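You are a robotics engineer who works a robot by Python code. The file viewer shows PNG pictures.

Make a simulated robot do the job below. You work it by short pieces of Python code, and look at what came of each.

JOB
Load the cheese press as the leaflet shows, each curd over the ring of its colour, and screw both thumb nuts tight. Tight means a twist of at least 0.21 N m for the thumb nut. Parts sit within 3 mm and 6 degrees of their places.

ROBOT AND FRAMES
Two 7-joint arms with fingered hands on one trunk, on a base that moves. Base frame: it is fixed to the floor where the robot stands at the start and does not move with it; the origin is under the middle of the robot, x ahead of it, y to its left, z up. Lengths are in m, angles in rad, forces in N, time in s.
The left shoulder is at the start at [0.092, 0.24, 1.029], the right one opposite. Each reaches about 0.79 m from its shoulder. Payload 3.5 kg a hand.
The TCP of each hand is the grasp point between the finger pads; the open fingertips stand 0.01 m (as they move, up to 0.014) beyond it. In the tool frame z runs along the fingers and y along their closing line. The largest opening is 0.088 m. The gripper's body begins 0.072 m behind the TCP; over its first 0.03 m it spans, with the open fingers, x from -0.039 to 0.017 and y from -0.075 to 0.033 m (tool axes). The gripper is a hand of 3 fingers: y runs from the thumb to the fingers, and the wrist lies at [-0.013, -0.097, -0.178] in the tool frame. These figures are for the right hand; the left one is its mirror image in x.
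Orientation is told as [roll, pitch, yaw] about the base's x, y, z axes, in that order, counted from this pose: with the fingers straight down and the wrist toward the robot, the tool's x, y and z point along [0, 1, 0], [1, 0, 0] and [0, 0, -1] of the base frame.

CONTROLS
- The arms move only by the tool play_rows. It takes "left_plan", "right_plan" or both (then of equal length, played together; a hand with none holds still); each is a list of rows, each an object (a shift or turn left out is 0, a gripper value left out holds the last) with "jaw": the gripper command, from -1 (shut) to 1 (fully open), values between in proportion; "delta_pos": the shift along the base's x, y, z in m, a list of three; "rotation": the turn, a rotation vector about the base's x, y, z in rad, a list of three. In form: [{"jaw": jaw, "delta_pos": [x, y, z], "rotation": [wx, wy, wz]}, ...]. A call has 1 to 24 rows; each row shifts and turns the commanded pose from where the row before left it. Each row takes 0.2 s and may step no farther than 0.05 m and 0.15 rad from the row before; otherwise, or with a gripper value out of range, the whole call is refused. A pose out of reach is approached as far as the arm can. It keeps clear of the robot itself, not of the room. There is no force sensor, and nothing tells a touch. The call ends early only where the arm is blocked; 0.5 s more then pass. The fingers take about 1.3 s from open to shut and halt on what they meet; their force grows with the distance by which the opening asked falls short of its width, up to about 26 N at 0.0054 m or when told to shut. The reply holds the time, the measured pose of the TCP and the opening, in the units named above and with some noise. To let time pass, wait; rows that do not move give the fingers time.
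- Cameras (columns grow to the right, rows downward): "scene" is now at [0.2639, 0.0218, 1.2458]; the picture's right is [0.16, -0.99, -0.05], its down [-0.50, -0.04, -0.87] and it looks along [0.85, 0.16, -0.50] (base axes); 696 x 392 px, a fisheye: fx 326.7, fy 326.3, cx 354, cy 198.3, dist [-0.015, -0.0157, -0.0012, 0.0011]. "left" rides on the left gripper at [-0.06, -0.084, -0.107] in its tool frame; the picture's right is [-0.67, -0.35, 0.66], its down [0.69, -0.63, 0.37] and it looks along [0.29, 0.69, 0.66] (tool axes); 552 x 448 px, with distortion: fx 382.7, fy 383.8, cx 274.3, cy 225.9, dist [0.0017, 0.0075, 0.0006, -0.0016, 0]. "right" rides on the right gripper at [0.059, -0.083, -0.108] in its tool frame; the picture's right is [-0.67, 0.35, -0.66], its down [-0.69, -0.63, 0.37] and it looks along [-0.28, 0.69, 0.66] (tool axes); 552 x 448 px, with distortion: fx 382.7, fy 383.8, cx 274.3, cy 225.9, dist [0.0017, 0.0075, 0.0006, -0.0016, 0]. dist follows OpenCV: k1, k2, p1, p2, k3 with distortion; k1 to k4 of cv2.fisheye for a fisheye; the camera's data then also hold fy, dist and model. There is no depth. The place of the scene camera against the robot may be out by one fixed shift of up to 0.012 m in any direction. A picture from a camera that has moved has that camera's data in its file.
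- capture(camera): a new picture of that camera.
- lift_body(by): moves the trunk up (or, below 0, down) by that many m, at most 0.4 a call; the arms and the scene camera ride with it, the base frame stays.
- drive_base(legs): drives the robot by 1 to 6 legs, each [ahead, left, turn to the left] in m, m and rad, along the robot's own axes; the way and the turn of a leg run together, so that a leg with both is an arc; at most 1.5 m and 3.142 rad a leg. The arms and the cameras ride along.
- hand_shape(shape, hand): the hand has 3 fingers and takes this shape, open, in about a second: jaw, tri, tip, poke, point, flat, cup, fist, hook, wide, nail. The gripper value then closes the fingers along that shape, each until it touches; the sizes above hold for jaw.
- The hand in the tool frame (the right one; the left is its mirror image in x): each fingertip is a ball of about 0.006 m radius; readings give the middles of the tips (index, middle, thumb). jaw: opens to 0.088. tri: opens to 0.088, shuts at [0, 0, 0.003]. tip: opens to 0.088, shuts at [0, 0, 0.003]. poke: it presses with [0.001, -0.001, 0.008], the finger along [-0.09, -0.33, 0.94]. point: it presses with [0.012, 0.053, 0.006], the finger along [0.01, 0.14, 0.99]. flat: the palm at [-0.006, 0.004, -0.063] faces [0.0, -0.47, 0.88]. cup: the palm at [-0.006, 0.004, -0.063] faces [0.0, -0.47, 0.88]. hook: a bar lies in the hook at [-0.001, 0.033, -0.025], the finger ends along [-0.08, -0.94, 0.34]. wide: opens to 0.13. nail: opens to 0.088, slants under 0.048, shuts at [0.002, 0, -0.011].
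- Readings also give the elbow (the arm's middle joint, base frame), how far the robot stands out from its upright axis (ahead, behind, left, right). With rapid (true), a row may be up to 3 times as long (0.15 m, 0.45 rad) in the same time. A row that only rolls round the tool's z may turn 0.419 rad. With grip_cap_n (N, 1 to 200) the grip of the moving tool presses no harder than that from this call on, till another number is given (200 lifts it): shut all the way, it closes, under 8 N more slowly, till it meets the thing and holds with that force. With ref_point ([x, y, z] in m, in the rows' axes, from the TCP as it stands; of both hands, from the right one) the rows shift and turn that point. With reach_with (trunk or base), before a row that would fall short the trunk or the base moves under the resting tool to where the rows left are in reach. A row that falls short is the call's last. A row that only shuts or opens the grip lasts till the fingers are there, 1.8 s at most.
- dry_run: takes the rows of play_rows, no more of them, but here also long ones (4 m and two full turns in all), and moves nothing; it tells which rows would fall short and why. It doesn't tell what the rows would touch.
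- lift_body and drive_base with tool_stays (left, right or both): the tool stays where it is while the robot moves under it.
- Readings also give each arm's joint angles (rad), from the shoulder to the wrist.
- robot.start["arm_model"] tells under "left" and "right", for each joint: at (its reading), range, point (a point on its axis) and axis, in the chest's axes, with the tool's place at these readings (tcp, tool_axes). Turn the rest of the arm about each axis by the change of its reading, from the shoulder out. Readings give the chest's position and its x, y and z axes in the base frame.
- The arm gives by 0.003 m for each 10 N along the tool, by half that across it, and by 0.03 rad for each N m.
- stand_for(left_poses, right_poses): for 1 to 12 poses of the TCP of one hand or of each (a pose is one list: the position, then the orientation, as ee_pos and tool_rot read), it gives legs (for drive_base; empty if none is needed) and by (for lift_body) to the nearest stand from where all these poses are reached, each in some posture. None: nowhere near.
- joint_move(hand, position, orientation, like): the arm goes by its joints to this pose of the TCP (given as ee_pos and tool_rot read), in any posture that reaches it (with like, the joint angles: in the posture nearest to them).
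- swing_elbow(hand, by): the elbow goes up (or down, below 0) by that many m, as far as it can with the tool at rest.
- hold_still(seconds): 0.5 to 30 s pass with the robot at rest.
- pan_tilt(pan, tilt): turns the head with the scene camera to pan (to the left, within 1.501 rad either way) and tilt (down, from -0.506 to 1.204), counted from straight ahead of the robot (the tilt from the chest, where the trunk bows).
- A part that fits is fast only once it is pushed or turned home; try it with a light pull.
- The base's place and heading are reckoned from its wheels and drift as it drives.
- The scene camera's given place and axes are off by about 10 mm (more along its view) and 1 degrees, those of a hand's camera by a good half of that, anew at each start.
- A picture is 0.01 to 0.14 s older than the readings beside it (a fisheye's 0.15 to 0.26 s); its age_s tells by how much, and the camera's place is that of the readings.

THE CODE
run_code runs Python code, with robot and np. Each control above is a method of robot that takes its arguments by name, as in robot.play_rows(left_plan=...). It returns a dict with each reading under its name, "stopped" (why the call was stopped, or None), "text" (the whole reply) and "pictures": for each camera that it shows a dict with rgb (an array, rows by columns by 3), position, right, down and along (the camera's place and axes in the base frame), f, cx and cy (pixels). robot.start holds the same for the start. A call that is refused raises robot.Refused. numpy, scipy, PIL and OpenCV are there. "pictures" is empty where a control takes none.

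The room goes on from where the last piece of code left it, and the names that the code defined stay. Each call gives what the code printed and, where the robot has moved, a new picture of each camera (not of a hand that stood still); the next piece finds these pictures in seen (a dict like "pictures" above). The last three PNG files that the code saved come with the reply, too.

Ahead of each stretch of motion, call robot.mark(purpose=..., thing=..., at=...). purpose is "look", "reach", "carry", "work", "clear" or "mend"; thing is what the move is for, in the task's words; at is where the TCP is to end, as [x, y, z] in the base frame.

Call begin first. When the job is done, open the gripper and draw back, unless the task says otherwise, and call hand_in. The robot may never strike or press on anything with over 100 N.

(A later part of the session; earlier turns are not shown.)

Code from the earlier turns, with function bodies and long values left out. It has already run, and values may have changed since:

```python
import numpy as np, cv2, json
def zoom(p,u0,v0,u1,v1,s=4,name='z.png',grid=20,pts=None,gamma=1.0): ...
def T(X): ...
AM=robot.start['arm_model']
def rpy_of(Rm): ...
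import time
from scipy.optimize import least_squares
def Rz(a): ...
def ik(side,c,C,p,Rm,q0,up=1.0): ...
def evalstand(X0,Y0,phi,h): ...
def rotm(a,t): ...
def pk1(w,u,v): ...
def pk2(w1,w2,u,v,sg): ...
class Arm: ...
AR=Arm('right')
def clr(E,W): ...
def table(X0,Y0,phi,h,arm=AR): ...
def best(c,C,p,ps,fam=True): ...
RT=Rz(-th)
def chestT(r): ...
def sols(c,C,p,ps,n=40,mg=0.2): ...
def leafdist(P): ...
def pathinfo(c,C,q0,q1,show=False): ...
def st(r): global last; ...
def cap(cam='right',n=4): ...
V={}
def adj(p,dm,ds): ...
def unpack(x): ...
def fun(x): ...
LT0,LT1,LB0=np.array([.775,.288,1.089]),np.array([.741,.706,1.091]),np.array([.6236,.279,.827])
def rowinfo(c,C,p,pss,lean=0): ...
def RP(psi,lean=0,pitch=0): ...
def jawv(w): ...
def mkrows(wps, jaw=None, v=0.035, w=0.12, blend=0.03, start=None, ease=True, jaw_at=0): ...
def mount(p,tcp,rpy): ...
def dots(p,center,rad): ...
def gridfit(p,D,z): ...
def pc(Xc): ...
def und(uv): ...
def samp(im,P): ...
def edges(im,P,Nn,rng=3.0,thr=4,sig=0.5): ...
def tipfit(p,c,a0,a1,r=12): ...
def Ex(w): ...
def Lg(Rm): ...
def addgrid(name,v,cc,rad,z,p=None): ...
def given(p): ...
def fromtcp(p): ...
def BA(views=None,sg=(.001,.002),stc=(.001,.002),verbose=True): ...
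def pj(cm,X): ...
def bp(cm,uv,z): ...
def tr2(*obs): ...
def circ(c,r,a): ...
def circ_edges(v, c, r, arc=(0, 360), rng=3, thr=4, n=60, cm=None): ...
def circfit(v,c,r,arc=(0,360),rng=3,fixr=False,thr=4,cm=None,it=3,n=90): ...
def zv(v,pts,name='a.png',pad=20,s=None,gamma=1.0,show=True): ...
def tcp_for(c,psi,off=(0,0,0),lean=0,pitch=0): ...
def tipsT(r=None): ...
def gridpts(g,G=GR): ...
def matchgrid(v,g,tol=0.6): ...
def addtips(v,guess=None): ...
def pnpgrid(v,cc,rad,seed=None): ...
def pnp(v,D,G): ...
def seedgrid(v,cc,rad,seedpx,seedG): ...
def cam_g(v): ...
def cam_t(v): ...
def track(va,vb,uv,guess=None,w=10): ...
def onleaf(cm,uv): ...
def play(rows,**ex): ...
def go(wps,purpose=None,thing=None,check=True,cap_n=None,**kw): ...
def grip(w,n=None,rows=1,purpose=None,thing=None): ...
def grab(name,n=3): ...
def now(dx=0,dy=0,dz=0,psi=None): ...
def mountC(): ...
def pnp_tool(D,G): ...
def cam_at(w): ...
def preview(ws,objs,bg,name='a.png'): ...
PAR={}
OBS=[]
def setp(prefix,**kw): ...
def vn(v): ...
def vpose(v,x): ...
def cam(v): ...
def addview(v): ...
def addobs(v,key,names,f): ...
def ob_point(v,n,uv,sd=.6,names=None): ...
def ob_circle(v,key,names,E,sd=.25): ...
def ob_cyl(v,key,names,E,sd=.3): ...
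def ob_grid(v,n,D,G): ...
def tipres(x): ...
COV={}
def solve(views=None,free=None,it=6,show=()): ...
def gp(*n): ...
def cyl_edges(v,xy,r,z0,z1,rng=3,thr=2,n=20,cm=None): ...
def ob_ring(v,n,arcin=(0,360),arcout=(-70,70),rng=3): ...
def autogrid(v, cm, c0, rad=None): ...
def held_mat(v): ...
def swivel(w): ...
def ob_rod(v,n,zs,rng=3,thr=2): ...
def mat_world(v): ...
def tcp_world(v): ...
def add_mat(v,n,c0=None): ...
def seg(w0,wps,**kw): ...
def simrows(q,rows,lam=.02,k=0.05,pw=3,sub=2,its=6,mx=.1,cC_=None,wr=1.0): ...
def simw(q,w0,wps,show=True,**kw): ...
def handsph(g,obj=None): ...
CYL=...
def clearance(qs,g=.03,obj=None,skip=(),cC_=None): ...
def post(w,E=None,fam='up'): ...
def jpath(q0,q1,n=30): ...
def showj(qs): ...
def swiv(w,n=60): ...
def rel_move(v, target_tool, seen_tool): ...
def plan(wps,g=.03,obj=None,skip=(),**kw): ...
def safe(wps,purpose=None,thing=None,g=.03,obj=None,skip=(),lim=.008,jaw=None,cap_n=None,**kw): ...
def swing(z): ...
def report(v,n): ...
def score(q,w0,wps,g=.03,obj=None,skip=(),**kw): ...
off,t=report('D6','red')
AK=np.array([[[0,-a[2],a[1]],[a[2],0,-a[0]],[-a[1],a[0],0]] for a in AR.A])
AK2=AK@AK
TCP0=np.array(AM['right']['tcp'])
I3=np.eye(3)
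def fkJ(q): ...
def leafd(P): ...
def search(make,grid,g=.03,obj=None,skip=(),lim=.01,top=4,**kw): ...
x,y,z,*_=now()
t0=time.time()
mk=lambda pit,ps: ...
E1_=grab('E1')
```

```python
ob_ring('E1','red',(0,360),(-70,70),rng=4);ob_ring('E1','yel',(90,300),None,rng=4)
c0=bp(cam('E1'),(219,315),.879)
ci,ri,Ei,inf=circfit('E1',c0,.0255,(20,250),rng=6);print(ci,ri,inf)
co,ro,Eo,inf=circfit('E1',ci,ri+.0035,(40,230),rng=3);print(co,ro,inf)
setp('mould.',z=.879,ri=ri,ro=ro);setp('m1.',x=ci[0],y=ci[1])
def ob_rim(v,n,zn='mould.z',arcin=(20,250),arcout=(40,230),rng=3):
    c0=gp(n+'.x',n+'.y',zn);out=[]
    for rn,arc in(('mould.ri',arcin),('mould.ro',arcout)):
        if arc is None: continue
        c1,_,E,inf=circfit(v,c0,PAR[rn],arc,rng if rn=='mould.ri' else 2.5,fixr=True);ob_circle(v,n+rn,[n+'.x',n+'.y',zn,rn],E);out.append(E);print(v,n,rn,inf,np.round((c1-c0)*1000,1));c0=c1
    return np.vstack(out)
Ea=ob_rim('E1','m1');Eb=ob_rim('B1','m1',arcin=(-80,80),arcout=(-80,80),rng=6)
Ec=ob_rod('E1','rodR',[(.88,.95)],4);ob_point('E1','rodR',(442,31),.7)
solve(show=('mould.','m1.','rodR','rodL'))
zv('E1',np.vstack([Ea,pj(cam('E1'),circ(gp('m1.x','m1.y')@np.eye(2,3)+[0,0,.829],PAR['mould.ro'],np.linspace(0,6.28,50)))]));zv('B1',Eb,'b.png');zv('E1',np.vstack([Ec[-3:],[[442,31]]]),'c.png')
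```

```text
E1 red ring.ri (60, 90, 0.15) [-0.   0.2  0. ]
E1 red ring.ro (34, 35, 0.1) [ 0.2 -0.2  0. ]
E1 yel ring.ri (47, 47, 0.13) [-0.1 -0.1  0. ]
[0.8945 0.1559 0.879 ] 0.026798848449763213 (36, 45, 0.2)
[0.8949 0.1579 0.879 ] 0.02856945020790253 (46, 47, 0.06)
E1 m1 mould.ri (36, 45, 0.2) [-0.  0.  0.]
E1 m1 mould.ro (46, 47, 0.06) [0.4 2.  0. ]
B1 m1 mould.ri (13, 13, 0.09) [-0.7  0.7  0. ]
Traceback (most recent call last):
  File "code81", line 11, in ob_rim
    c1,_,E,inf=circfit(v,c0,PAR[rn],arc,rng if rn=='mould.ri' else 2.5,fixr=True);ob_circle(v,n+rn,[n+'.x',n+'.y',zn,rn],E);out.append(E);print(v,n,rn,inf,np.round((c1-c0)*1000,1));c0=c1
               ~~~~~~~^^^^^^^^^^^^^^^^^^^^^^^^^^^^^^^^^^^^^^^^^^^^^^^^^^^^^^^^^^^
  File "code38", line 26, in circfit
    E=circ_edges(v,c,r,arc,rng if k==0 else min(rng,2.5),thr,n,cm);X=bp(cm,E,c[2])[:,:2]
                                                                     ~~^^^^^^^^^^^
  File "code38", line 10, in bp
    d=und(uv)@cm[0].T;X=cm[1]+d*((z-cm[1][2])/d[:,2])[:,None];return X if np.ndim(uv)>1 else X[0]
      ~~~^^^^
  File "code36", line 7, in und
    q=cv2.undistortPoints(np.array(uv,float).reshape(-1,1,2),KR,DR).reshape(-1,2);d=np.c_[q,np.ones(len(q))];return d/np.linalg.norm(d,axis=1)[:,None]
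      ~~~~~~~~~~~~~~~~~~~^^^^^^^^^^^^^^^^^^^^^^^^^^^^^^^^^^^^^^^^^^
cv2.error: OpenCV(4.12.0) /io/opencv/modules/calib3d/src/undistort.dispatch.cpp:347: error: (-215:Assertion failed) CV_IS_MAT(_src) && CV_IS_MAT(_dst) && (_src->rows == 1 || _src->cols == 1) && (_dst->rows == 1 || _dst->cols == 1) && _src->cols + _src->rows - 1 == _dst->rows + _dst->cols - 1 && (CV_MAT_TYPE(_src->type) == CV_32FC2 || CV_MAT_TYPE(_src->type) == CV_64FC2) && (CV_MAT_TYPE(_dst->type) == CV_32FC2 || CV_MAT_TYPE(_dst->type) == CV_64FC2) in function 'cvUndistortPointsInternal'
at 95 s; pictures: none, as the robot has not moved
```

```python
POL=[0]
def edges(im,P,Nn,rng=3.0,thr=4,sig=0.5):
    im=cv2.GaussianBlur(im.astype(np.float32),(0,0),sig)
    ts=np.arange(-rng-1,rng+1.01,0.25);Q=P[:,None]+ts[None,:,None]*Nn[:,None];I=samp(im,Q);dI=(I[:,6:]-I[:,:-6])/1.5
    g=np.linalg.norm(dI,axis=-1) if POL[0]==0 else np.clip(POL[0]*dI.sum(-1)/1.732,0,None)
    tt=ts[3:-3];k=g.argmax(1);out=[];ok=[]
    for i in range(len(P)):
        j=k[i];lo,hi=max(j-5,0),min(j+6,len(tt));w=np.clip(g[i,lo:hi]-0.6*g[i,j],0,None)
        out.append(P[i]+Nn[i]*(w@tt[lo:hi])/max(w.sum(),1e-9));ok.append(g[i,j]>thr and 0<j<len(tt)-1 and 1<P[i,0]<550 and 1<P[i,1]<446)
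    return np.array(out),np.array(ok)
def circ_edges(v,c,r,arc=(0,360),rng=3,thr=4,n=60,cm=None):
    cm=cm or cam(v);a0=np.arctan2(c[1]-cm[1][1],c[0]-cm[1][0]);arcs=[arc] if np.ndim(arc)==1 else arc
    a=a0+np.radians(np.concatenate([np.arange(p,q,360/n) for p,q in arcs]))
    P=pj(cm,circ(c,r,a));Tn=pj(cm,circ(c,r,a+.01))-P;Nn=np.c_[Tn[:,1],-Tn[:,0]];Nn/=np.linalg.norm(Nn,axis=1)[:,None]
    Nn*=np.sign(((pj(cm,circ(c,r*1.02,a))-P)*Nn).sum(1))[:,None]
    E,ok=edges(V[v]['rgb'],P,Nn,rng,thr);return E[ok]
def cfit(v,c,r,arc=(0,360),rng=3,pol=0,**kw):
    POL[0]=pol
    try: return circfit(v,c,r,arc,rng,**kw)
    finally: POL[0]=0
def seedcirc(cm,pts,z,r=None):
    X=bp(cm,np.array(pts,float),z)[:,:2]
    if r is None: A=np.linalg.lstsq(np.c_[2*X,np.ones(len(X))],(X**2).sum(1),rcond=None)[0];return np.r_[A[:2],z],np.sqrt(A[2]+A[:2]@A[:2])
    f=least_squares(lambda x:np.linalg.norm(X-x,axis=1)-r,X.mean(0),x_scale=.001);return np.r_[f.x,z],r
c0,r0=seedcirc(cam('E1'),[(213,253.5),(170,305),(202,368),(226,375.5),(246,264),(262,288)],.879);print(c0,r0)
ci,ri,Ei,inf=cfit('E1',c0,r0,(10,260),pol=1);print(ci,ri,inf)
PAR['mould.ri']=ri;setp('m1.',x=ci[0],y=ci[1]);OBS[:]=[o for o in OBS if not o['key'].startswith('m1')]
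def ob_rim(v,n,zn='mould.z',arcin=(10,260),arcout=(40,230),rng=3):
    c0=gp(n+'.x',n+'.y',zn);out=[]
    for rn,arc,pol in(('mould.ri',arcin,1),('mould.ro',arcout,-1)):
        if arc is None: continue
        c1,_,E,inf=cfit(v,c0,PAR[rn],arc,rng if pol==1 else 2.5,pol,fixr=True);ob_circle(v,n+rn,[n+'.x',n+'.y',zn,rn],E);out.append(E);print(v,n,rn,inf,np.round((c1-c0)*1000,1));c0=c1
    return np.vstack(out)
Ea=ob_rim('E1','m1');Eb=ob_rim('B1','m1',arcin=(-80,80),arcout=(-80,80),rng=8)
Ec=ob_rod('E1','rodR',[(.88,.95)],4);ob_point('E1','rodR',(442,31),.7)
solve(show=('mould.','m1.','rodR','rodL'))
zv('E1',np.vstack([Ea,pj(cam('E1'),circ(gp('m1.x','m1.y')@np.eye(2,3)+[0,0,.829],PAR['mould.ro'],np.linspace(0,6.28,50)))]));zv('B1',Eb,'b.png');zv('E1',np.vstack([Ec[-3:],[[442,31]]]),'c.png')
```

```text
[0.8949 0.1582 0.879 ] 0.02500857285197866
[0.895  0.1579 0.879 ] 0.024899699312418852 (63, 63, 0.07)
E1 m1 mould.ri (63, 63, 0.07) [0. 0. 0.]
E1 m1 mould.ro (46, 47, 0.06) [-0.1  0.   0. ]
B1 m1 mould.ri (14, 14, 0.06) [0.4 0.  0. ]
B1 m1 mould.ro (15, 15, 0.04) [ 0.1 -0.   0. ]
poor: [('B2', 'rodL', 1.7)]
mould. {'z': (np.float64(0.8773), 0.75), 'ri': (np.float64(0.0252), 0.11), 'ro': (np.float64(0.029), 0.12)}
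m1. {'x': (np.float64(0.8961), 0.68), 'y': (np.float64(0.158), 0.47)}
rodR {'.x': (np.float64(0.9565), 0.93), '.y': (np.float64(0.2874), 0.81), '.z': (np.float64(0.9749), 0.75)}
rodL {'.x': (np.float64(0.9571), 0.71), '.y': (np.float64(0.5671), 0.39), '.z': (np.float64(0.9763), 0.69)}
at 95 s; pictures: a.png, b.png, c.png
```

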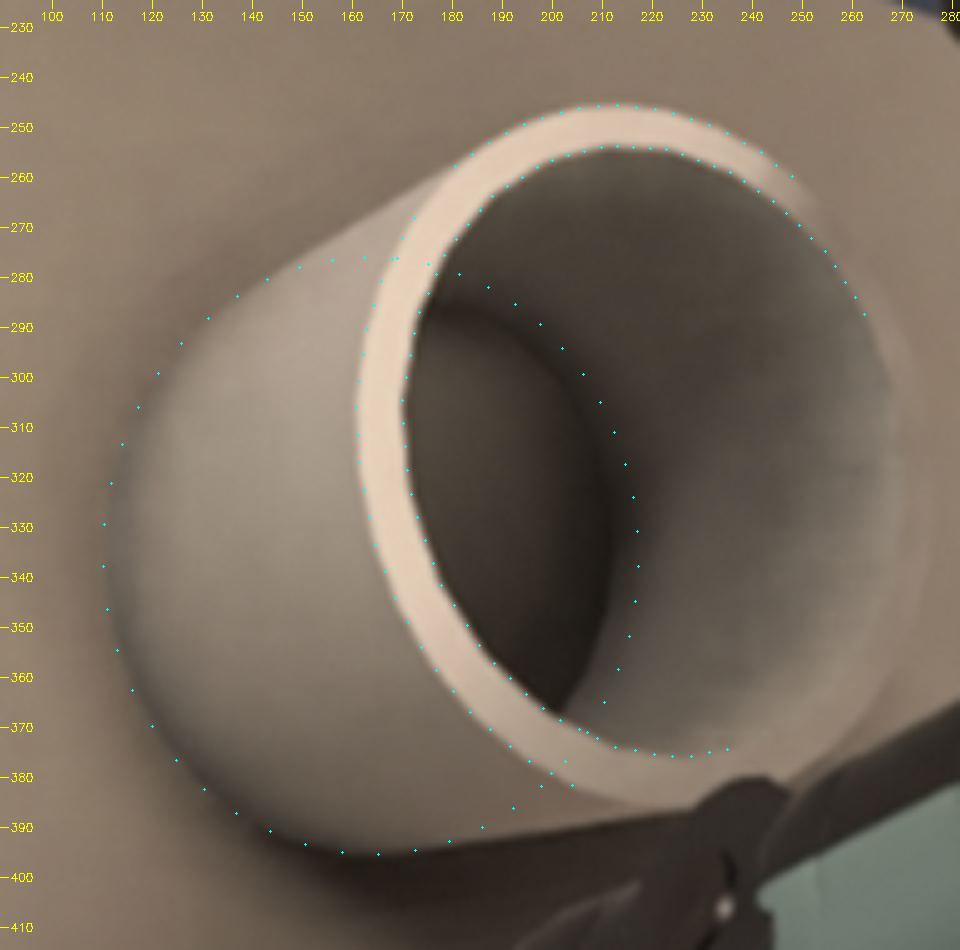

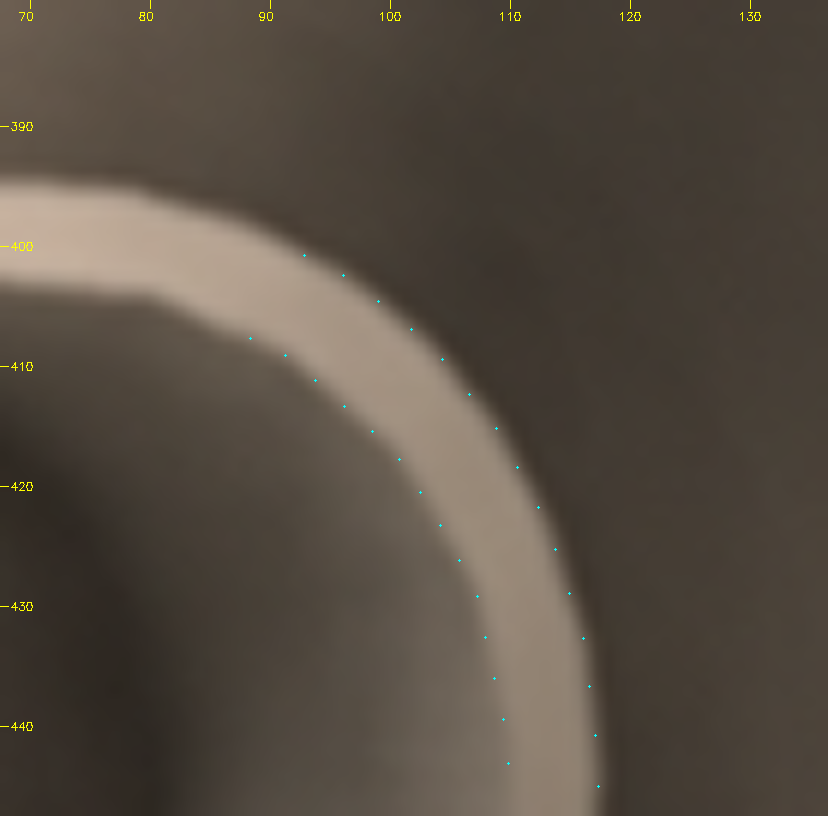

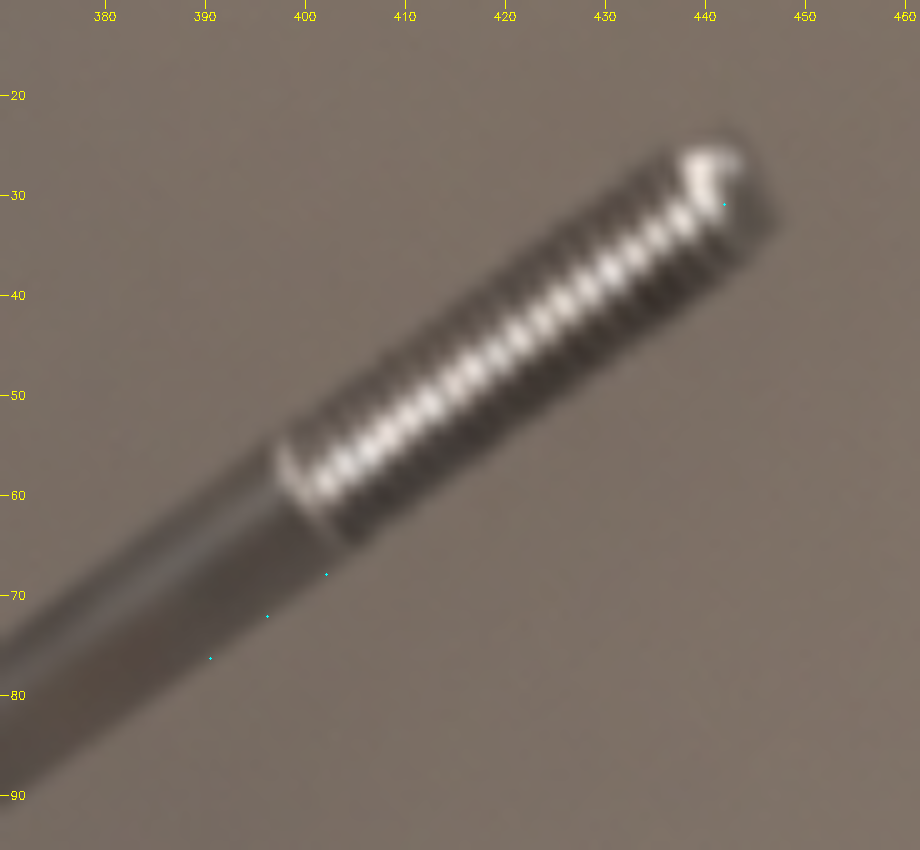

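```python
ob_point('E1','rodR',(445,28.5),.7);ob_point('B2','rodL',(150.5,55),1.5);solve(show=('mould.','rodR','rodL'))
def tool_of(v,X):
    t,Rt=tcp_world(v);return Rt.T@(np.array(X)-t)
d=rel_move('E1',(-.0007,-.0012,-.0085),tool_of('E1',gp('m1.x','m1.y','mould.z')));print(d)
go([now(*d)],'reach','mould',v=.015)
E2_=grab('E2');ob_ring('E2','red',(0,360),(-70,70),rng=4);Ea=ob_rim('E2','m1',arcin=[(10,190)],arcout=[(40,190)]);Ec=ob_rod('E2','rodR',[(.88,.94)],4);solve(show=('mould.','m1.','rodR'))
print(tool_of('E2',gp('m1.x','m1.y','mould.z')))
grip(0,10);E3_=grab('E3');zv('E2',Ea,pad=70);zoom(E3_,120,180,380,448,4,'b.png')
```

```text
mould. {'z': (np.float64(0.8773), 0.75), 'ri': (np.float64(0.0252), 0.11), 'ro': (np.float64(0.029), 0.12)}
rodR {'.x': (np.float64(0.9556), 0.92), '.y': (np.float64(0.2864), 0.8), '.z': (np.float64(0.9765), 0.74)}
rodL {'.x': (np.float64(0.9572), 0.71), '.y': (np.float64(0.5671), 0.39), '.z': (np.float64(0.9764), 0.69)}
[-0.0002  0.0052 -0.0362]
t 96.6 stop None TCP [0.8958 0.1605 0.8678] rp [0. 0.] psi 59.9 gap 0.0768 q [-0.443, 1.504, -1.176, 1.107, 0.925, 0.883, 0.422] E [0.729 0.14  1.297] clr 0.201
   cmd [0.8968 0.1612 0.8688] err mm/mrad [-1.1 -0.7 -1.   0.  -0.  -1.2]
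E2 red ring.ri (45, 90, 0.15) [-1.5 -3.   0. ]
E2 red ring.ro (24, 29, 0.18) [0.5 0.6 0. ]
E2 m1 mould.ri (41, 41, 0.12) [-0.4 -0.5  0. ]
E2 m1 mould.ro (35, 37, 0.09) [0.1 0.  0. ]
mould. {'z': (np.float64(0.8775), 0.66), 'ri': (np.float64(0.0252), 0.09), 'ro': (np.float64(0.0289), 0.1)}
m1. {'x': (np.float64(0.896), 0.63), 'y': (np.float64(0.1581), 0.45)}
rodR {'.x': (np.float64(0.9556), 0.89), '.y': (np.float64(0.2864), 0.78), '.z': (np.float64(0.9764), 0.73)}
[-0.0016 -0.0019 -0.0085]
t 98.3 stop None TCP [0.8956 0.1603 0.8679] rp [0. 0.] psi 59.9 gap 0.0525 q [-0.443, 1.504, -1.176, 1.108, 0.927, 0.883, 0.422] E [0.729 0.14  1.297] clr 0.201
   cmd [0.8968 0.1612 0.8688] err mm/mrad [-1.2 -0.9 -0.9  0.  -0.  -1.2]
[[0.0046, 0.0295, 0.0039], [-0.0087, 0.0303, 0.0028], [0.0007, -0.0341, 0.0026]]
at 98 s; pictures: scene, right, a.png, b.png
```

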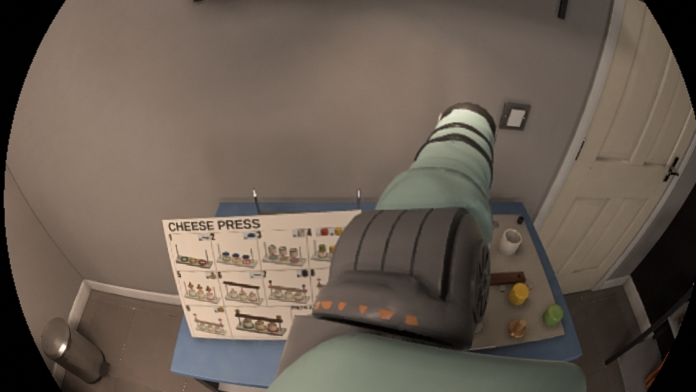

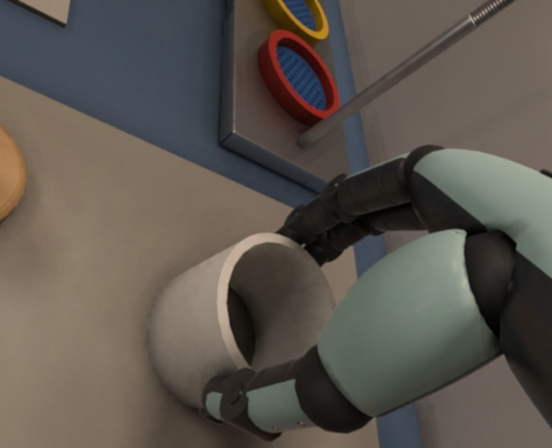

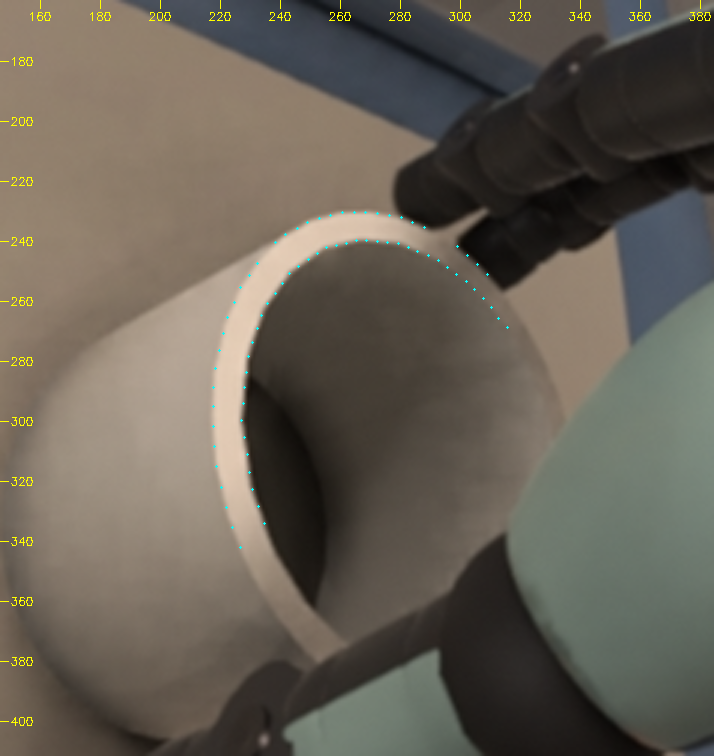

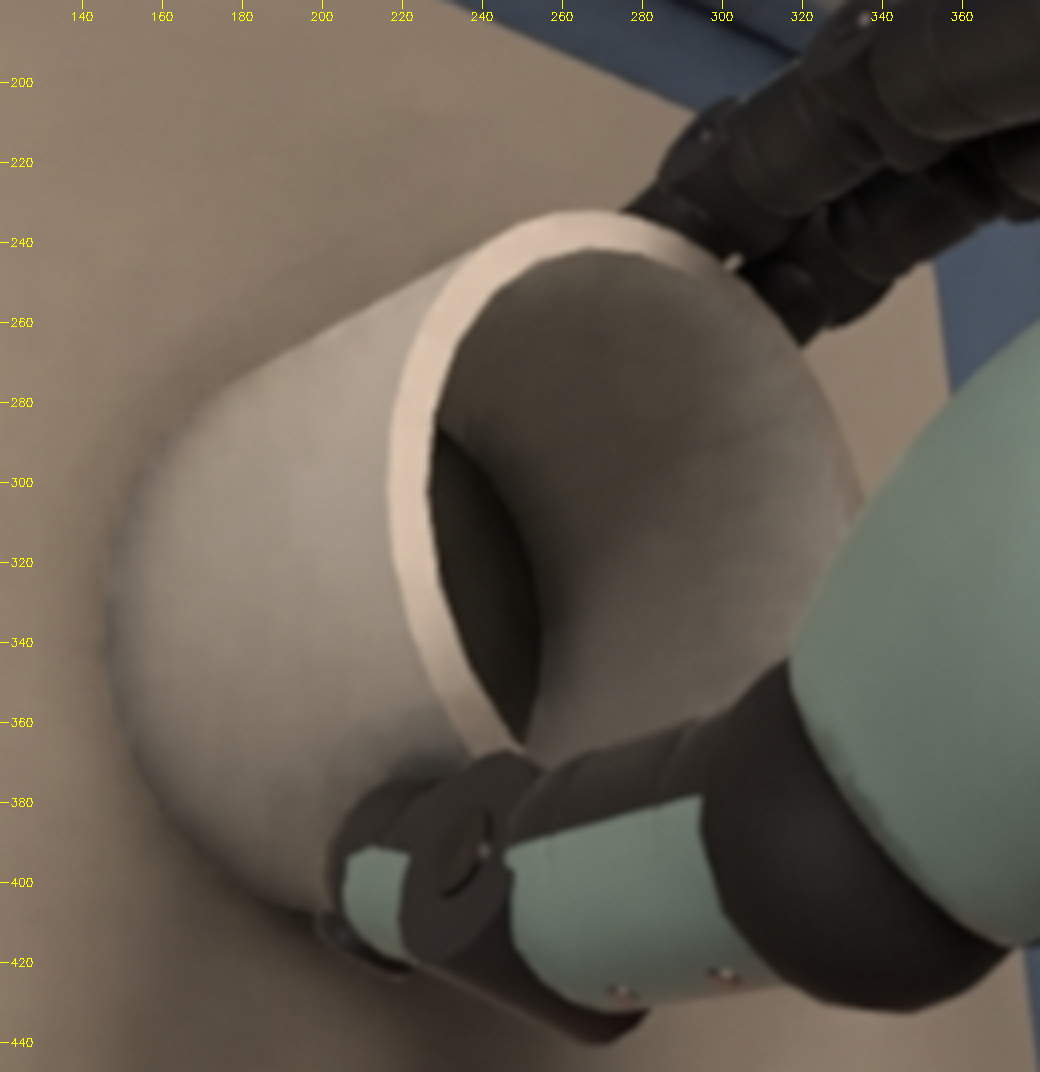

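```python
OBS[:]=[o for o in OBS if not(o['v'] in('E1','E2') and o['key']=='redring.ri')]
CYL.pop('m1');CYL['rodR']=(.9558,.2868,.977,.004)
def cylobj(r,z0,z1): return [(x-.001,y-.002,z,.005) for z in(z0,(z0+z1)/2,z1-.005) for x,y in circ([0,0,0],r-.005,np.arange(8)*np.pi/4)[:,:2]]
mobj=cylobj(.029,-.008,.04)
x,y,z,*_=now();g=tcp_for((*gp('green.x','green.y'),.9),30,(-.001,-.0025,0))
mk=lambda X_,Z_,ps,pit,pf:[(x,y,z+.04,60),((x+X_)/2,y+.04,Z_-.015,(60+ps)/2),(X_,.26,Z_,ps),(X_,.33,Z_,ps-4,0,pit/2),(g[0]+.008,.44,1.0,(ps+pf)/2,0,pit),(g[0],g[1]-.008,.96,pf+3,0,pit/2),(g[0],g[1],.92,pf),(g[0],g[1],.882,pf)]
res=search(mk,[(.975,.995),(1.032,),(65,80),(-3,0,3,6),(30,45,58)],obj=mobj,blend=.012,v=.04,top=10)
```

```text
0.49 (0.995, 1.032, 65, -3, 30) 0.49 0.64 [ 0.7   1.36 -1.65  1.14  0.69 -0.33  1.88  0.76  0.31  1.28] {'leaf': (0.031, 15, 16), 'wall': (0.017, 6, 11), 'table': (0.012, 15, 40), 'rodR': (0.017, 6, 34), 'rodL': (0.023, 15, 35)}
0.49 (0.995, 1.032, 65, -3, 45) 0.43 0.64 [ 0.71  1.36 -1.74  1.06  0.09 -0.05  2.17  0.76  0.31  1.28] {'leaf': (0.032, 15, 16), 'wall': (0.017, 6, 11), 'table': (0.012, 15, 40), 'rodR': (0.018, 6, 34), 'rodL': (0.015, 15, 5)}
0.53 (0.995, 1.032, 80, -3, 30) 0.41 0.55 [ 0.84  1.34 -1.91  1.13  0.53 -0.28  2.15  0.76  0.33  1.29] {'leaf': (0.031, 16, 16), 'wall': (0.014, 6, 14), 'table': (0.012, 16, 40), 'rodR': (0.017, 6, 34), 'rodL': (0.023, 16, 35)}
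0.55 (0.975, 1.032, 80, -3, 30) 0.43 0.54 [ 0.85  1.34 -1.92  1.13  0.52 -0.28  2.16  0.76  0.33  1.29] {'leaf': (0.031, 16, 16), 'wall': (0.035, 6, 14), 'table': (0.012, 16, 40), 'rodR': (0.014, 6, 34), 'rodL': (0.023, 16, 35)}
0.58 (0.975, 1.032, 65, -3, 30) 0.4 0.61 [ 0.63  1.36 -1.53  1.14  0.75 -0.36  1.78  0.76  0.3   1.27] {'leaf': (0.031, 15, 16), 'wall': (0.037, 6, 11), 'table': (0.012, 15, 40), 'rodR': (0.013, 6, 34), 'rodL': (0.023, 15, 35)}
0.6 (0.995, 1.032, 80, -3, 45) 0.48 0.63 [ 0.72  1.36 -1.76  1.06 -0.01 -0.05  2.28  0.76  0.31  1.28] {'leaf': (0.032, 15, 16), 'wall': (0.014, 6, 14), 'table': (0.012, 15, 40), 'rodR': (0.017, 6, 34), 'rodL': (0.015, 15, 5)}
0.62 (0.975, 1.032, 80, -3, 45) 0.5 0.63 [ 0.73  1.36 -1.76  1.06 -0.04 -0.05  2.31  0.76  0.31  1.28] {'leaf': (0.032, 15, 16), 'wall': (0.034, 6, 14), 'table': (0.012, 15, 40), 'rodR': (0.014, 6, 34), 'rodL': (0.015, 15, 5)}
0.62 (0.975, 1.032, 65, -3, 45) 0.44 0.61 [ 0.71  1.36 -1.74  1.06  0.1  -0.05  2.16  0.76  0.31  1.28] {'leaf': (0.032, 15, 16), 'wall': (0.037, 6, 11), 'table': (0.012, 15, 40), 'rodR': (0.013, 6, 34), 'rodL': (0.015, 15, 5)}
0.65 (0.995, 1.032, 80, 0, 45) 0.51 0.29 [ 0.76  1.35 -1.82  1.06 -0.39 -0.06  2.69  0.76  0.32  1.28] {'leaf': (0.032, 15, 16), 'wall': (0.014, 6, 14), 'table': (0.012, 15, 40), 'rodR': (0.018, 6, 34), 'rodL': (0.015, 15, 5)}
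0.73 (0.995, 1.032, 65, -3, 58) 0.25 0.64 [ 0.53  1.34 -1.42  0.96 -0.24  0.19  2.04  0.76  0.29  1.26] {'leaf': (0.039, 15, 16), 'wall': (0.017, 6, 11), 'table': (0.012, 15, 40), 'rodR': (0.018, 6, 34), 'rodL': (0.008, 15, 5)}
at 98 s; pictures: none, as the robot has not moved
```

```python
wps=mk(.987,1.034,68,-3,30)[:-3]+[(g[0]+.001,g[1]-.004,.955,31,0,0)]
safe(wps,'carry','mould',obj=mobj,blend=.012,v=.04)
F1=grab('F1');plan([(g[0],g[1],.882,30)],obj=mobj);zoom(F1,0,100,380,448,3,'a.png')
```

```text
plan n 15 end q [ 0.99  1.56 -1.92  1.37  0.79 -0.35  1.85] E [0.77 0.3  1.35] maxdq 0.54 mg 0.63 err 0.000 {'wall': (0.025, 6, 11), 'table': (0.018, 0, 40), 'rodR': (0.017, 7, 41), 'rodL': (0.027, 14, 35)}
t 102.0 stop None TCP [0.961  0.5104 0.9561] rp [0.001 0.002] psi 30.8 gap 0.0499 q [1.187, 1.517, -2.215, 1.353, 0.656, -0.279, 2.047] E [0.762 0.322 1.365] clr 0.128
   cmd [0.9596 0.5103 0.955 ] err mm/mrad [ 1.4  0.1  1.1 -0.2  2.2 -4. ]
plan n 4 end q [ 0.88  1.34 -1.97  1.13  0.52 -0.26  2.18] E [0.76 0.34 1.29] maxdq 0.11 mg 0.40 err 0.000 {'leaf': (0.033, 3, 16), 'wall': (0.043, 0, 6), 'table': (0.015, 3, 38), 'rodL': (0.023, 3, 35)}
at 102 s; pictures: scene, right, a.png
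```

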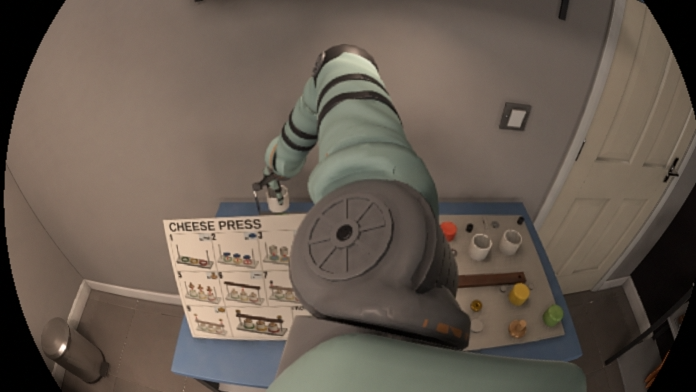

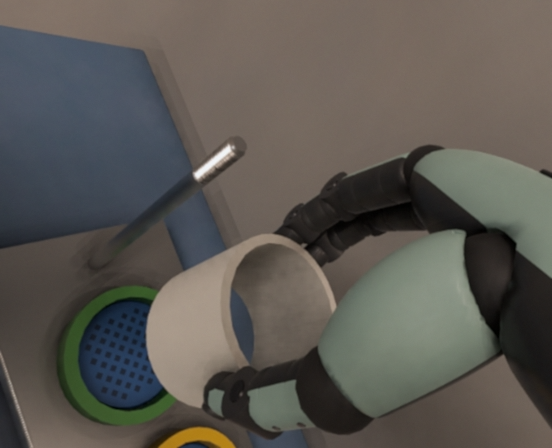

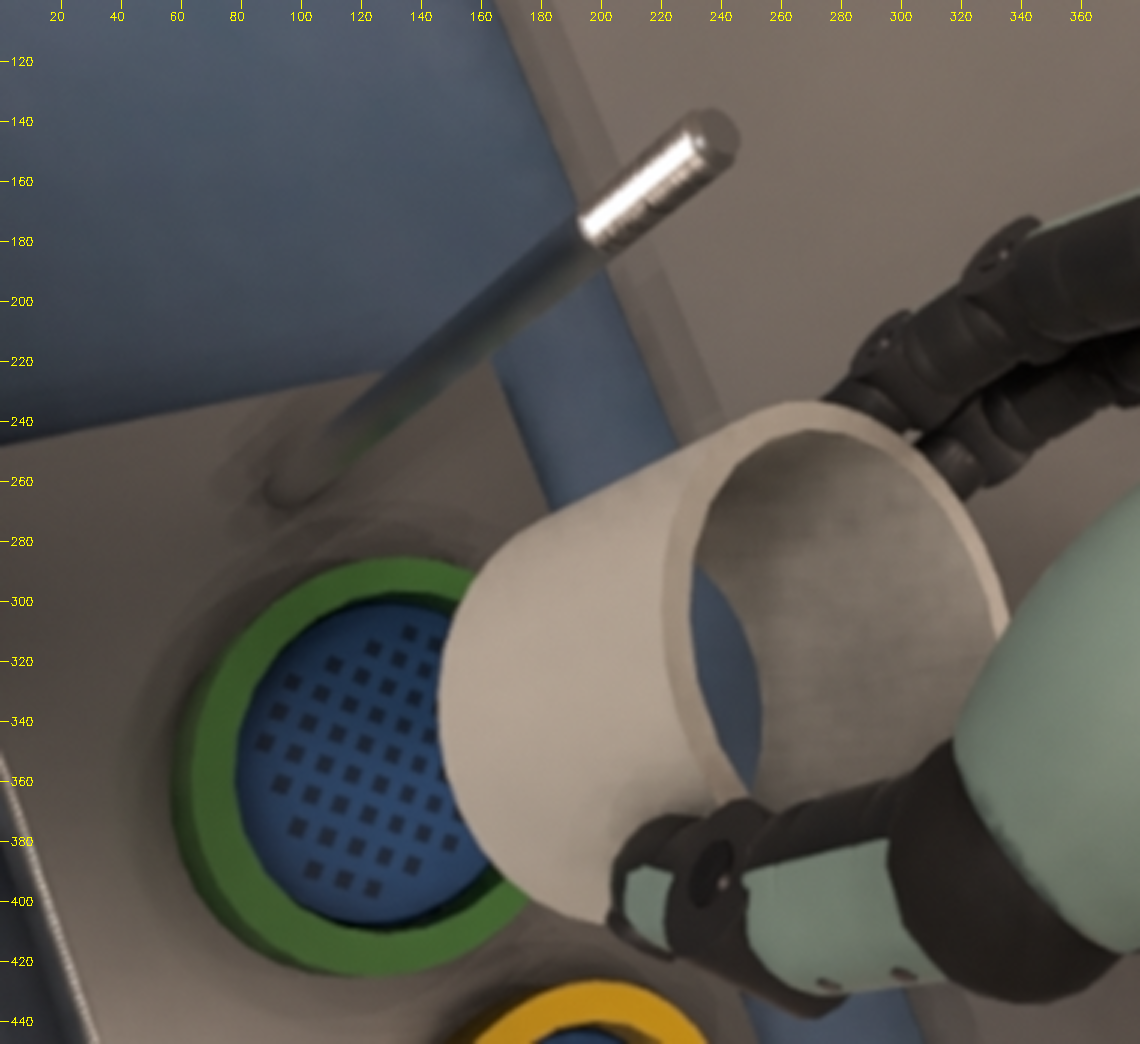

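```python
FF=np.diag([1,-1,-1.])
def cmF():
    MR,Mt=mountC();return FF@MR,FF@Mt
def partcam(x,base):
    Rp=Ex([x[3],x[4],0]);return Rp.T@base[0],Rp.T@(base[1]-x[:3])
def res_circle(cm,d0,z,r):
    d=d0@cm[0].T;t=(z-cm[1][2])/d[:,2];X=cm[1]+d*t[:,None];rr=np.hypot(X[:,0],X[:,1]);nn=X[:,:2]/rr[:,None]
    return (rr-r)/np.sqrt(1+((nn*d[:,:2]).sum(1)/d[:,2])**2)/t*383
def res_cyl(cm,d0,r):
    d=d0@cm[0].T;h=np.hypot(d[:,0],d[:,1]);e=-cm[1][:2];return (np.abs(e[0]*d[:,1]-e[1]*d[:,0])/h-r)/(np.linalg.norm(e)/h)*383
def fitpart(v,x0,feats,dims,free=(),base=None,prior=(.003,.003,.003,.05,.05),rngs=(4,2.5,1.5),thr=3,name=None,pad=25,gamma=1.0):
    # feats: ('c',z,r,arcs,pol) circle or ('s',z0,z1,r,sides) side lines; z, r are functions of dims
    base=base or cmF();x=np.r_[x0,[dims[k] for k in free]];val=lambda e,dd:eval(e,{},dd) if isinstance(e,str) else e
    for rng in rngs:
        dd={**dims,**dict(zip(free,x[5:]))};cm=partcam(x,base);Es=[]
        for f in feats:
            if f[0]=='c':
                POL[0]=f[4];E=circ_edges(v,np.array([0,0,val(f[1],dd)]),val(f[2],dd),f[3],rng,thr,90,cm);POL[0]=0
            else:
                r_=val(f[3],dd);e=-cm[1][:2];D_=np.linalg.norm(e);e=e/D_;E=[]
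                for sg in f[4]:
                    o=r_*(sg*np.array([-e[1],e[0]])*np.sqrt(1-(r_/D_)**2)-e*r_/D_);X=np.c_[np.tile(o,(12,1)),np.linspace(val(f[1],dd),val(f[2],dd),12)]
                    P=pj(cm,X);Tn=pj(cm,X+[0,0,.001])-P;Nn=np.c_[Tn[:,1],-Tn[:,0]];Nn/=np.linalg.norm(Nn,axis=1)[:,None];E_,ok=edges(V[v]['rgb'],P,Nn,rng,thr);E.append(E_[ok])
                E=np.vstack(E)
            Es.append(E)
        ds=[und(E) if len(E) else None for E in Es]
        def fun(x):
            dd={**dims,**dict(zip(free,x[5:]))};cm=partcam(x,base);o=[]
            for f,d0 in zip(feats,ds):
                if d0 is not None: o.append((res_circle(cm,d0,val(f[1],dd),val(f[2],dd)) if f[0]=='c' else res_cyl(cm,d0,val(f[3],dd)))/.3)
            return np.concatenate(o+[(x[:5]-x0)/prior,(x[5:]-[dims[k] for k in free])/.003])
        s=least_squares(fun,x,loss='cauchy',x_scale=np.r_[.001,.001,.001,.02,.02,[.001]*len(free)]);x=s.x
    sd=np.sqrt(np.diag(np.linalg.inv(s.jac.T@s.jac)));rr=s.fun[:-5-len(free)]*.3
    print(v,'fit',x,'sd mm',np.round(sd*1000,2),[len(E) for E in Es],'res %.2f'%np.median(abs(rr)),'out',int((abs(rr)>.8).sum()))
    if name: zv(v,np.vstack([E for E in Es if len(E)]),name,pad=pad,gamma=gamma)
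    return x
def held_world(v,x,z=0):
    t,Rt=tcp_world(v);Rp=Ex([x[3],x[4],0]);return t+Rt@FF@(x[:3]+Rp@[0,0,z]),Rt@FF@Rp[:,2]
MD=dict(ro=.0289,ri=.0252,h=.0485)
MF=[('c',0,'ri',[(-15,200)],1),('c',0,'ro',[(-15,5),(45,85)],0),('c','-h','ro',[(100,225)],-1),('c','-h','ri',[(-5,50)],1),('s',-.004,-.044,'ro',(1,))]
xm=fitpart('F1',np.array([-.001,.0025,.0085,0,0]),MF,MD,free=('h','ri'),name='a.png');MD.update(h=xm[5],ri=xm[6]);xm=xm[:5]
add_mat('F1','matG');ob_ring('F1','green',(50,260),(50,110));ob_rod('F1','rodL',[(.87,.95)],3);ob_point('F1','rodL',(238,144),.7);solve(show=('rodL',))
print(held_world('F1',xm,-MD['h']),gp('green.x','green.y'))
```

```text
F1 fit [-0.0027  0.0029  0.0084 -0.002  -0.0256  0.0478  0.0251] sd mm [0.08 0.1  0.12 1.94 1.79 0.19 0.05] [53, 13, 32, 12, 12] res 0.10 out 0
F1 matG 41 [0.9561 0.5112 0.0055]
F1 green ring.ri (51, 52, 0.1) [-0.7 -1.6  0. ]
F1 green ring.ro (13, 14, 0.05) [-0.1 -0.1  0. ]
poor: [('F1', 'rodLcyl', 1.9)]
rodL {'.x': (np.float64(0.9573), 0.69), '.y': (np.float64(0.567), 0.38), '.z': (np.float64(0.976), 0.66)}
(array([0.9582, 0.5085, 0.9166]), array([ 0.0136, -0.0234,  0.9996])) [0.9571 0.512 ]
at 102 s; pictures: a.png
```

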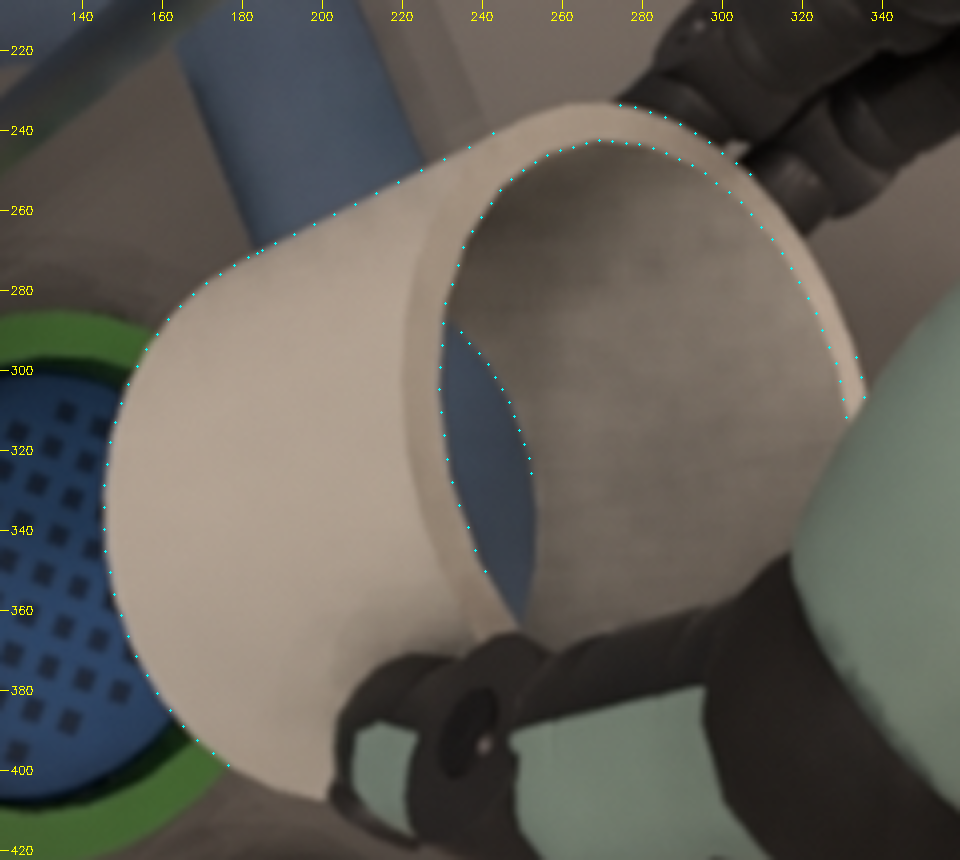

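```python
def aim(v,x,zpart,target,upright=1.0,psi=None):
    # commanded pose that brings the part's axis point to target, upright
    P_,n=held_world(v,x,zpart);t,Rt=tcp_world(v);dR=Ex(np.cross(n,[0,0,1])*upright)
    pc_,Rc=RT@V[v]['cmd'][0],RT@V[v]['cmd'][1]
    if psi is not None: dR=Rz(np.radians(psi)-rpy_of(Rc)[2])@dR
    t2=np.array(target)+dR@(t-P_);o=rpy_of(dR@Rc)
    return (*(pc_+t2-t),np.degrees(o[2]),-np.degrees(o[0]),np.degrees(o[1]))
def rod_fix(v,n,zs,rng=3):
    ob_rod(v,n,zs,rng);solve(views=[v],free=[]);E=ob_rod(v,n,zs,1.5);return E
rod_fix('F1','rodL',[(.87,.95)]);solve(views=['F1'],free=[])
w=aim('F1',xm,-MD['h'],(*gp('green.x','green.y'),.8515));print(w)
safe([(w[0],w[1],w[2]+.025,*w[3:]),w],'carry','mould',obj=mobj,v=.02,blend=.01)
F2=grab('F2');zoom(F2,100,160,360,448,4,'a.png',gamma=.8)
```

```text
(np.float64(0.9580672562891839), np.float64(0.5144634628880788), np.float64(0.8897189854127819), np.float64(31.000066964097407), np.float64(1.440693706808202), np.float64(-0.005325987037958479))
plan n 5 end q [ 0.92  1.35 -2.01  1.16  0.55 -0.28  2.14] E [0.76 0.34 1.3 ] maxdq 0.07 mg 0.38 err 0.000 {'leaf': (0.031, 4, 16), 'wall': (0.043, 0, 6), 'table': (0.022, 4, 34), 'rodL': (0.023, 4, 19)}
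t 103.6 stop None TCP [0.958  0.5147 0.891 ] rp [-0.026 -0.002] psi 30.8 gap 0.0493 q [0.922, 1.354, -2.012, 1.168, 0.524, -0.29, 2.176] E [0.758 0.342 1.305] clr 0.093
   cmd [0.9581 0.5145 0.8897] err mm/mrad [-0.   0.2  1.3  0.2 -2.1 -4. ]
at 104 s; pictures: scene, right, a.png
```

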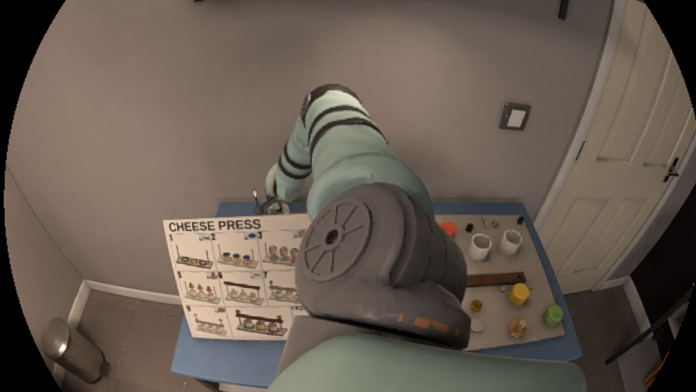

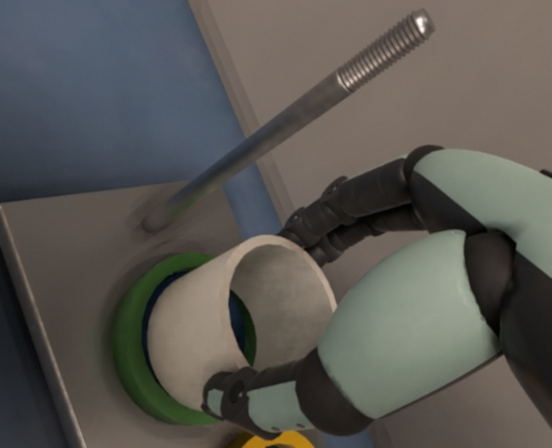

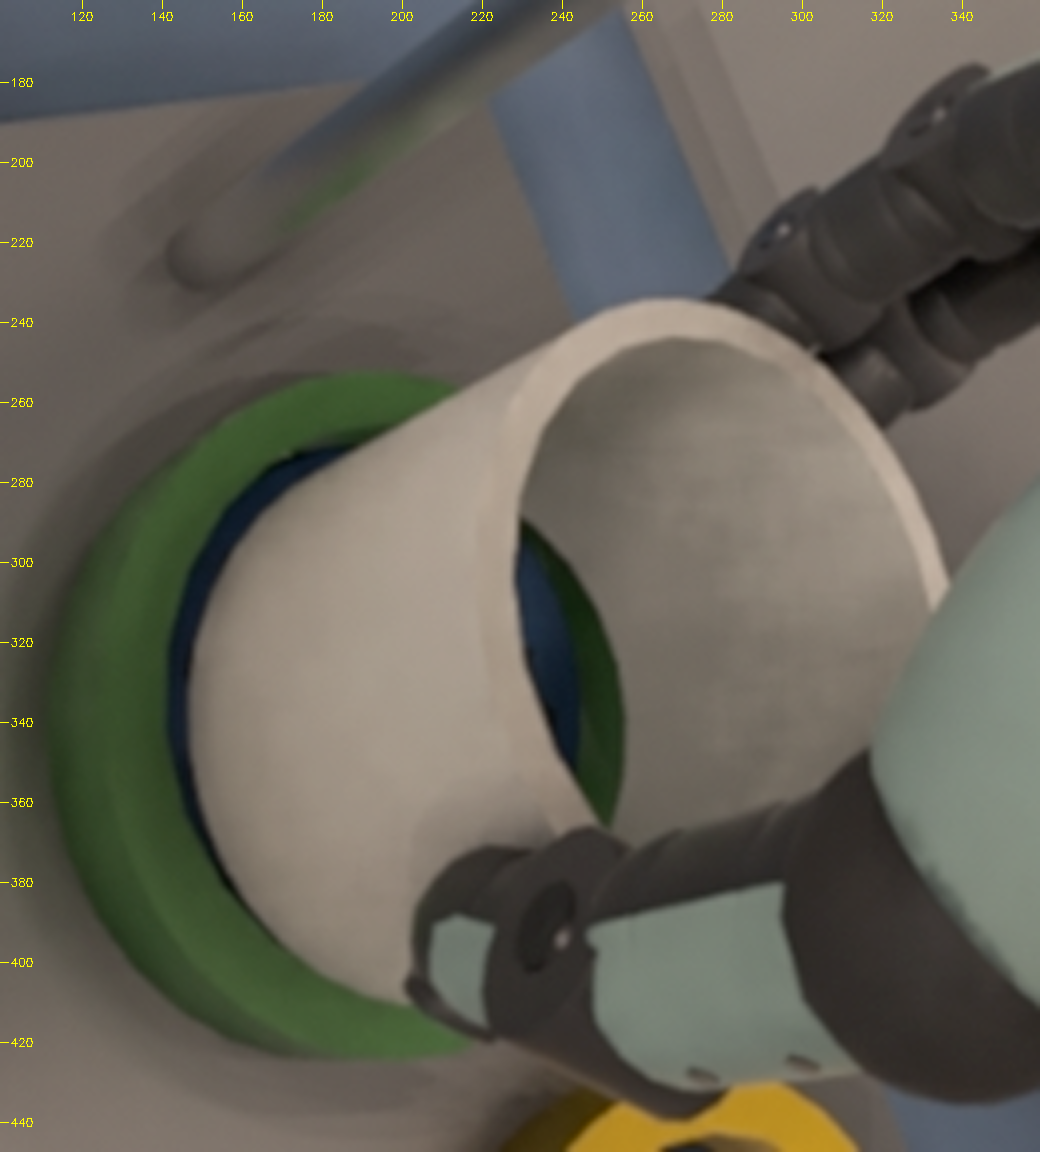

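```python
def loc_green(v,arcin=(95,185),top=None):
    ob_ring(v,'green',arcin,(70,125));rod_fix(v,'rodL',[(.87,.95)],4)
    if top is not None: ob_point(v,'rodL',top,.7)
    solve(views=[v],free=[]);E=ob_ring(v,'green',arcin,(70,125),rng=1.5);solve(views=[v],free=[]);return E
def rep(v,x,zp,n):
    P_,a=held_world(v,x,zp);off=P_[:2]-gp(n+'.x',n+'.y');print(v,'foot',P_,'axis',a,'off mm',off*1000,'tcp-cmd',(tcp_world(v)[0]-T(V[v]['cmd'][0]))*1000,'sd',[round(float(COV[k])*1000,2) for k in vn(v)]);return off,P_
E=loc_green('F2',top=(427.5,20))
xm=fitpart('F2',xm,MF,MD);off,P_=rep('F2',xm,-MD['h'],'green')
zv('F2',E);zoom(F2,390,0,450,60,12,'b.png',grid=10,pts=pj(cam('F2'),circ(gp('rodL.x','rodL.y','rodL.z'),.003,np.linspace(0,6.28,20))))
```

```text
F2 green ring.ri (21, 23, 0.1) [-0.2 -0.5  0. ]
F2 green ring.ro (12, 13, 0.14) [-0.4  0.   0. ]
F2 green ring.ri (21, 21, 0.09) [ 0. -0.  0.]
F2 green ring.ro (13, 13, 0.14) [-0.3  0.   0. ]
F2 fit [-0.0028  0.0029  0.0083  0.0098  0.0059] sd mm [0.04 0.07 0.08 1.09 0.99] [53, 13, 32, 13, 12] res 0.11 out 1
F2 foot [0.957  0.5093 0.8511] axis [-0.0099  0.0312  0.9995] off mm [-0.0728 -2.7392] tcp-cmd [-0.3456 -0.0105  0.9061] sd [0.17, 0.16, 0.17, 1.01, 1.0, 0.72]
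at 104 s; pictures: a.png, b.png
```

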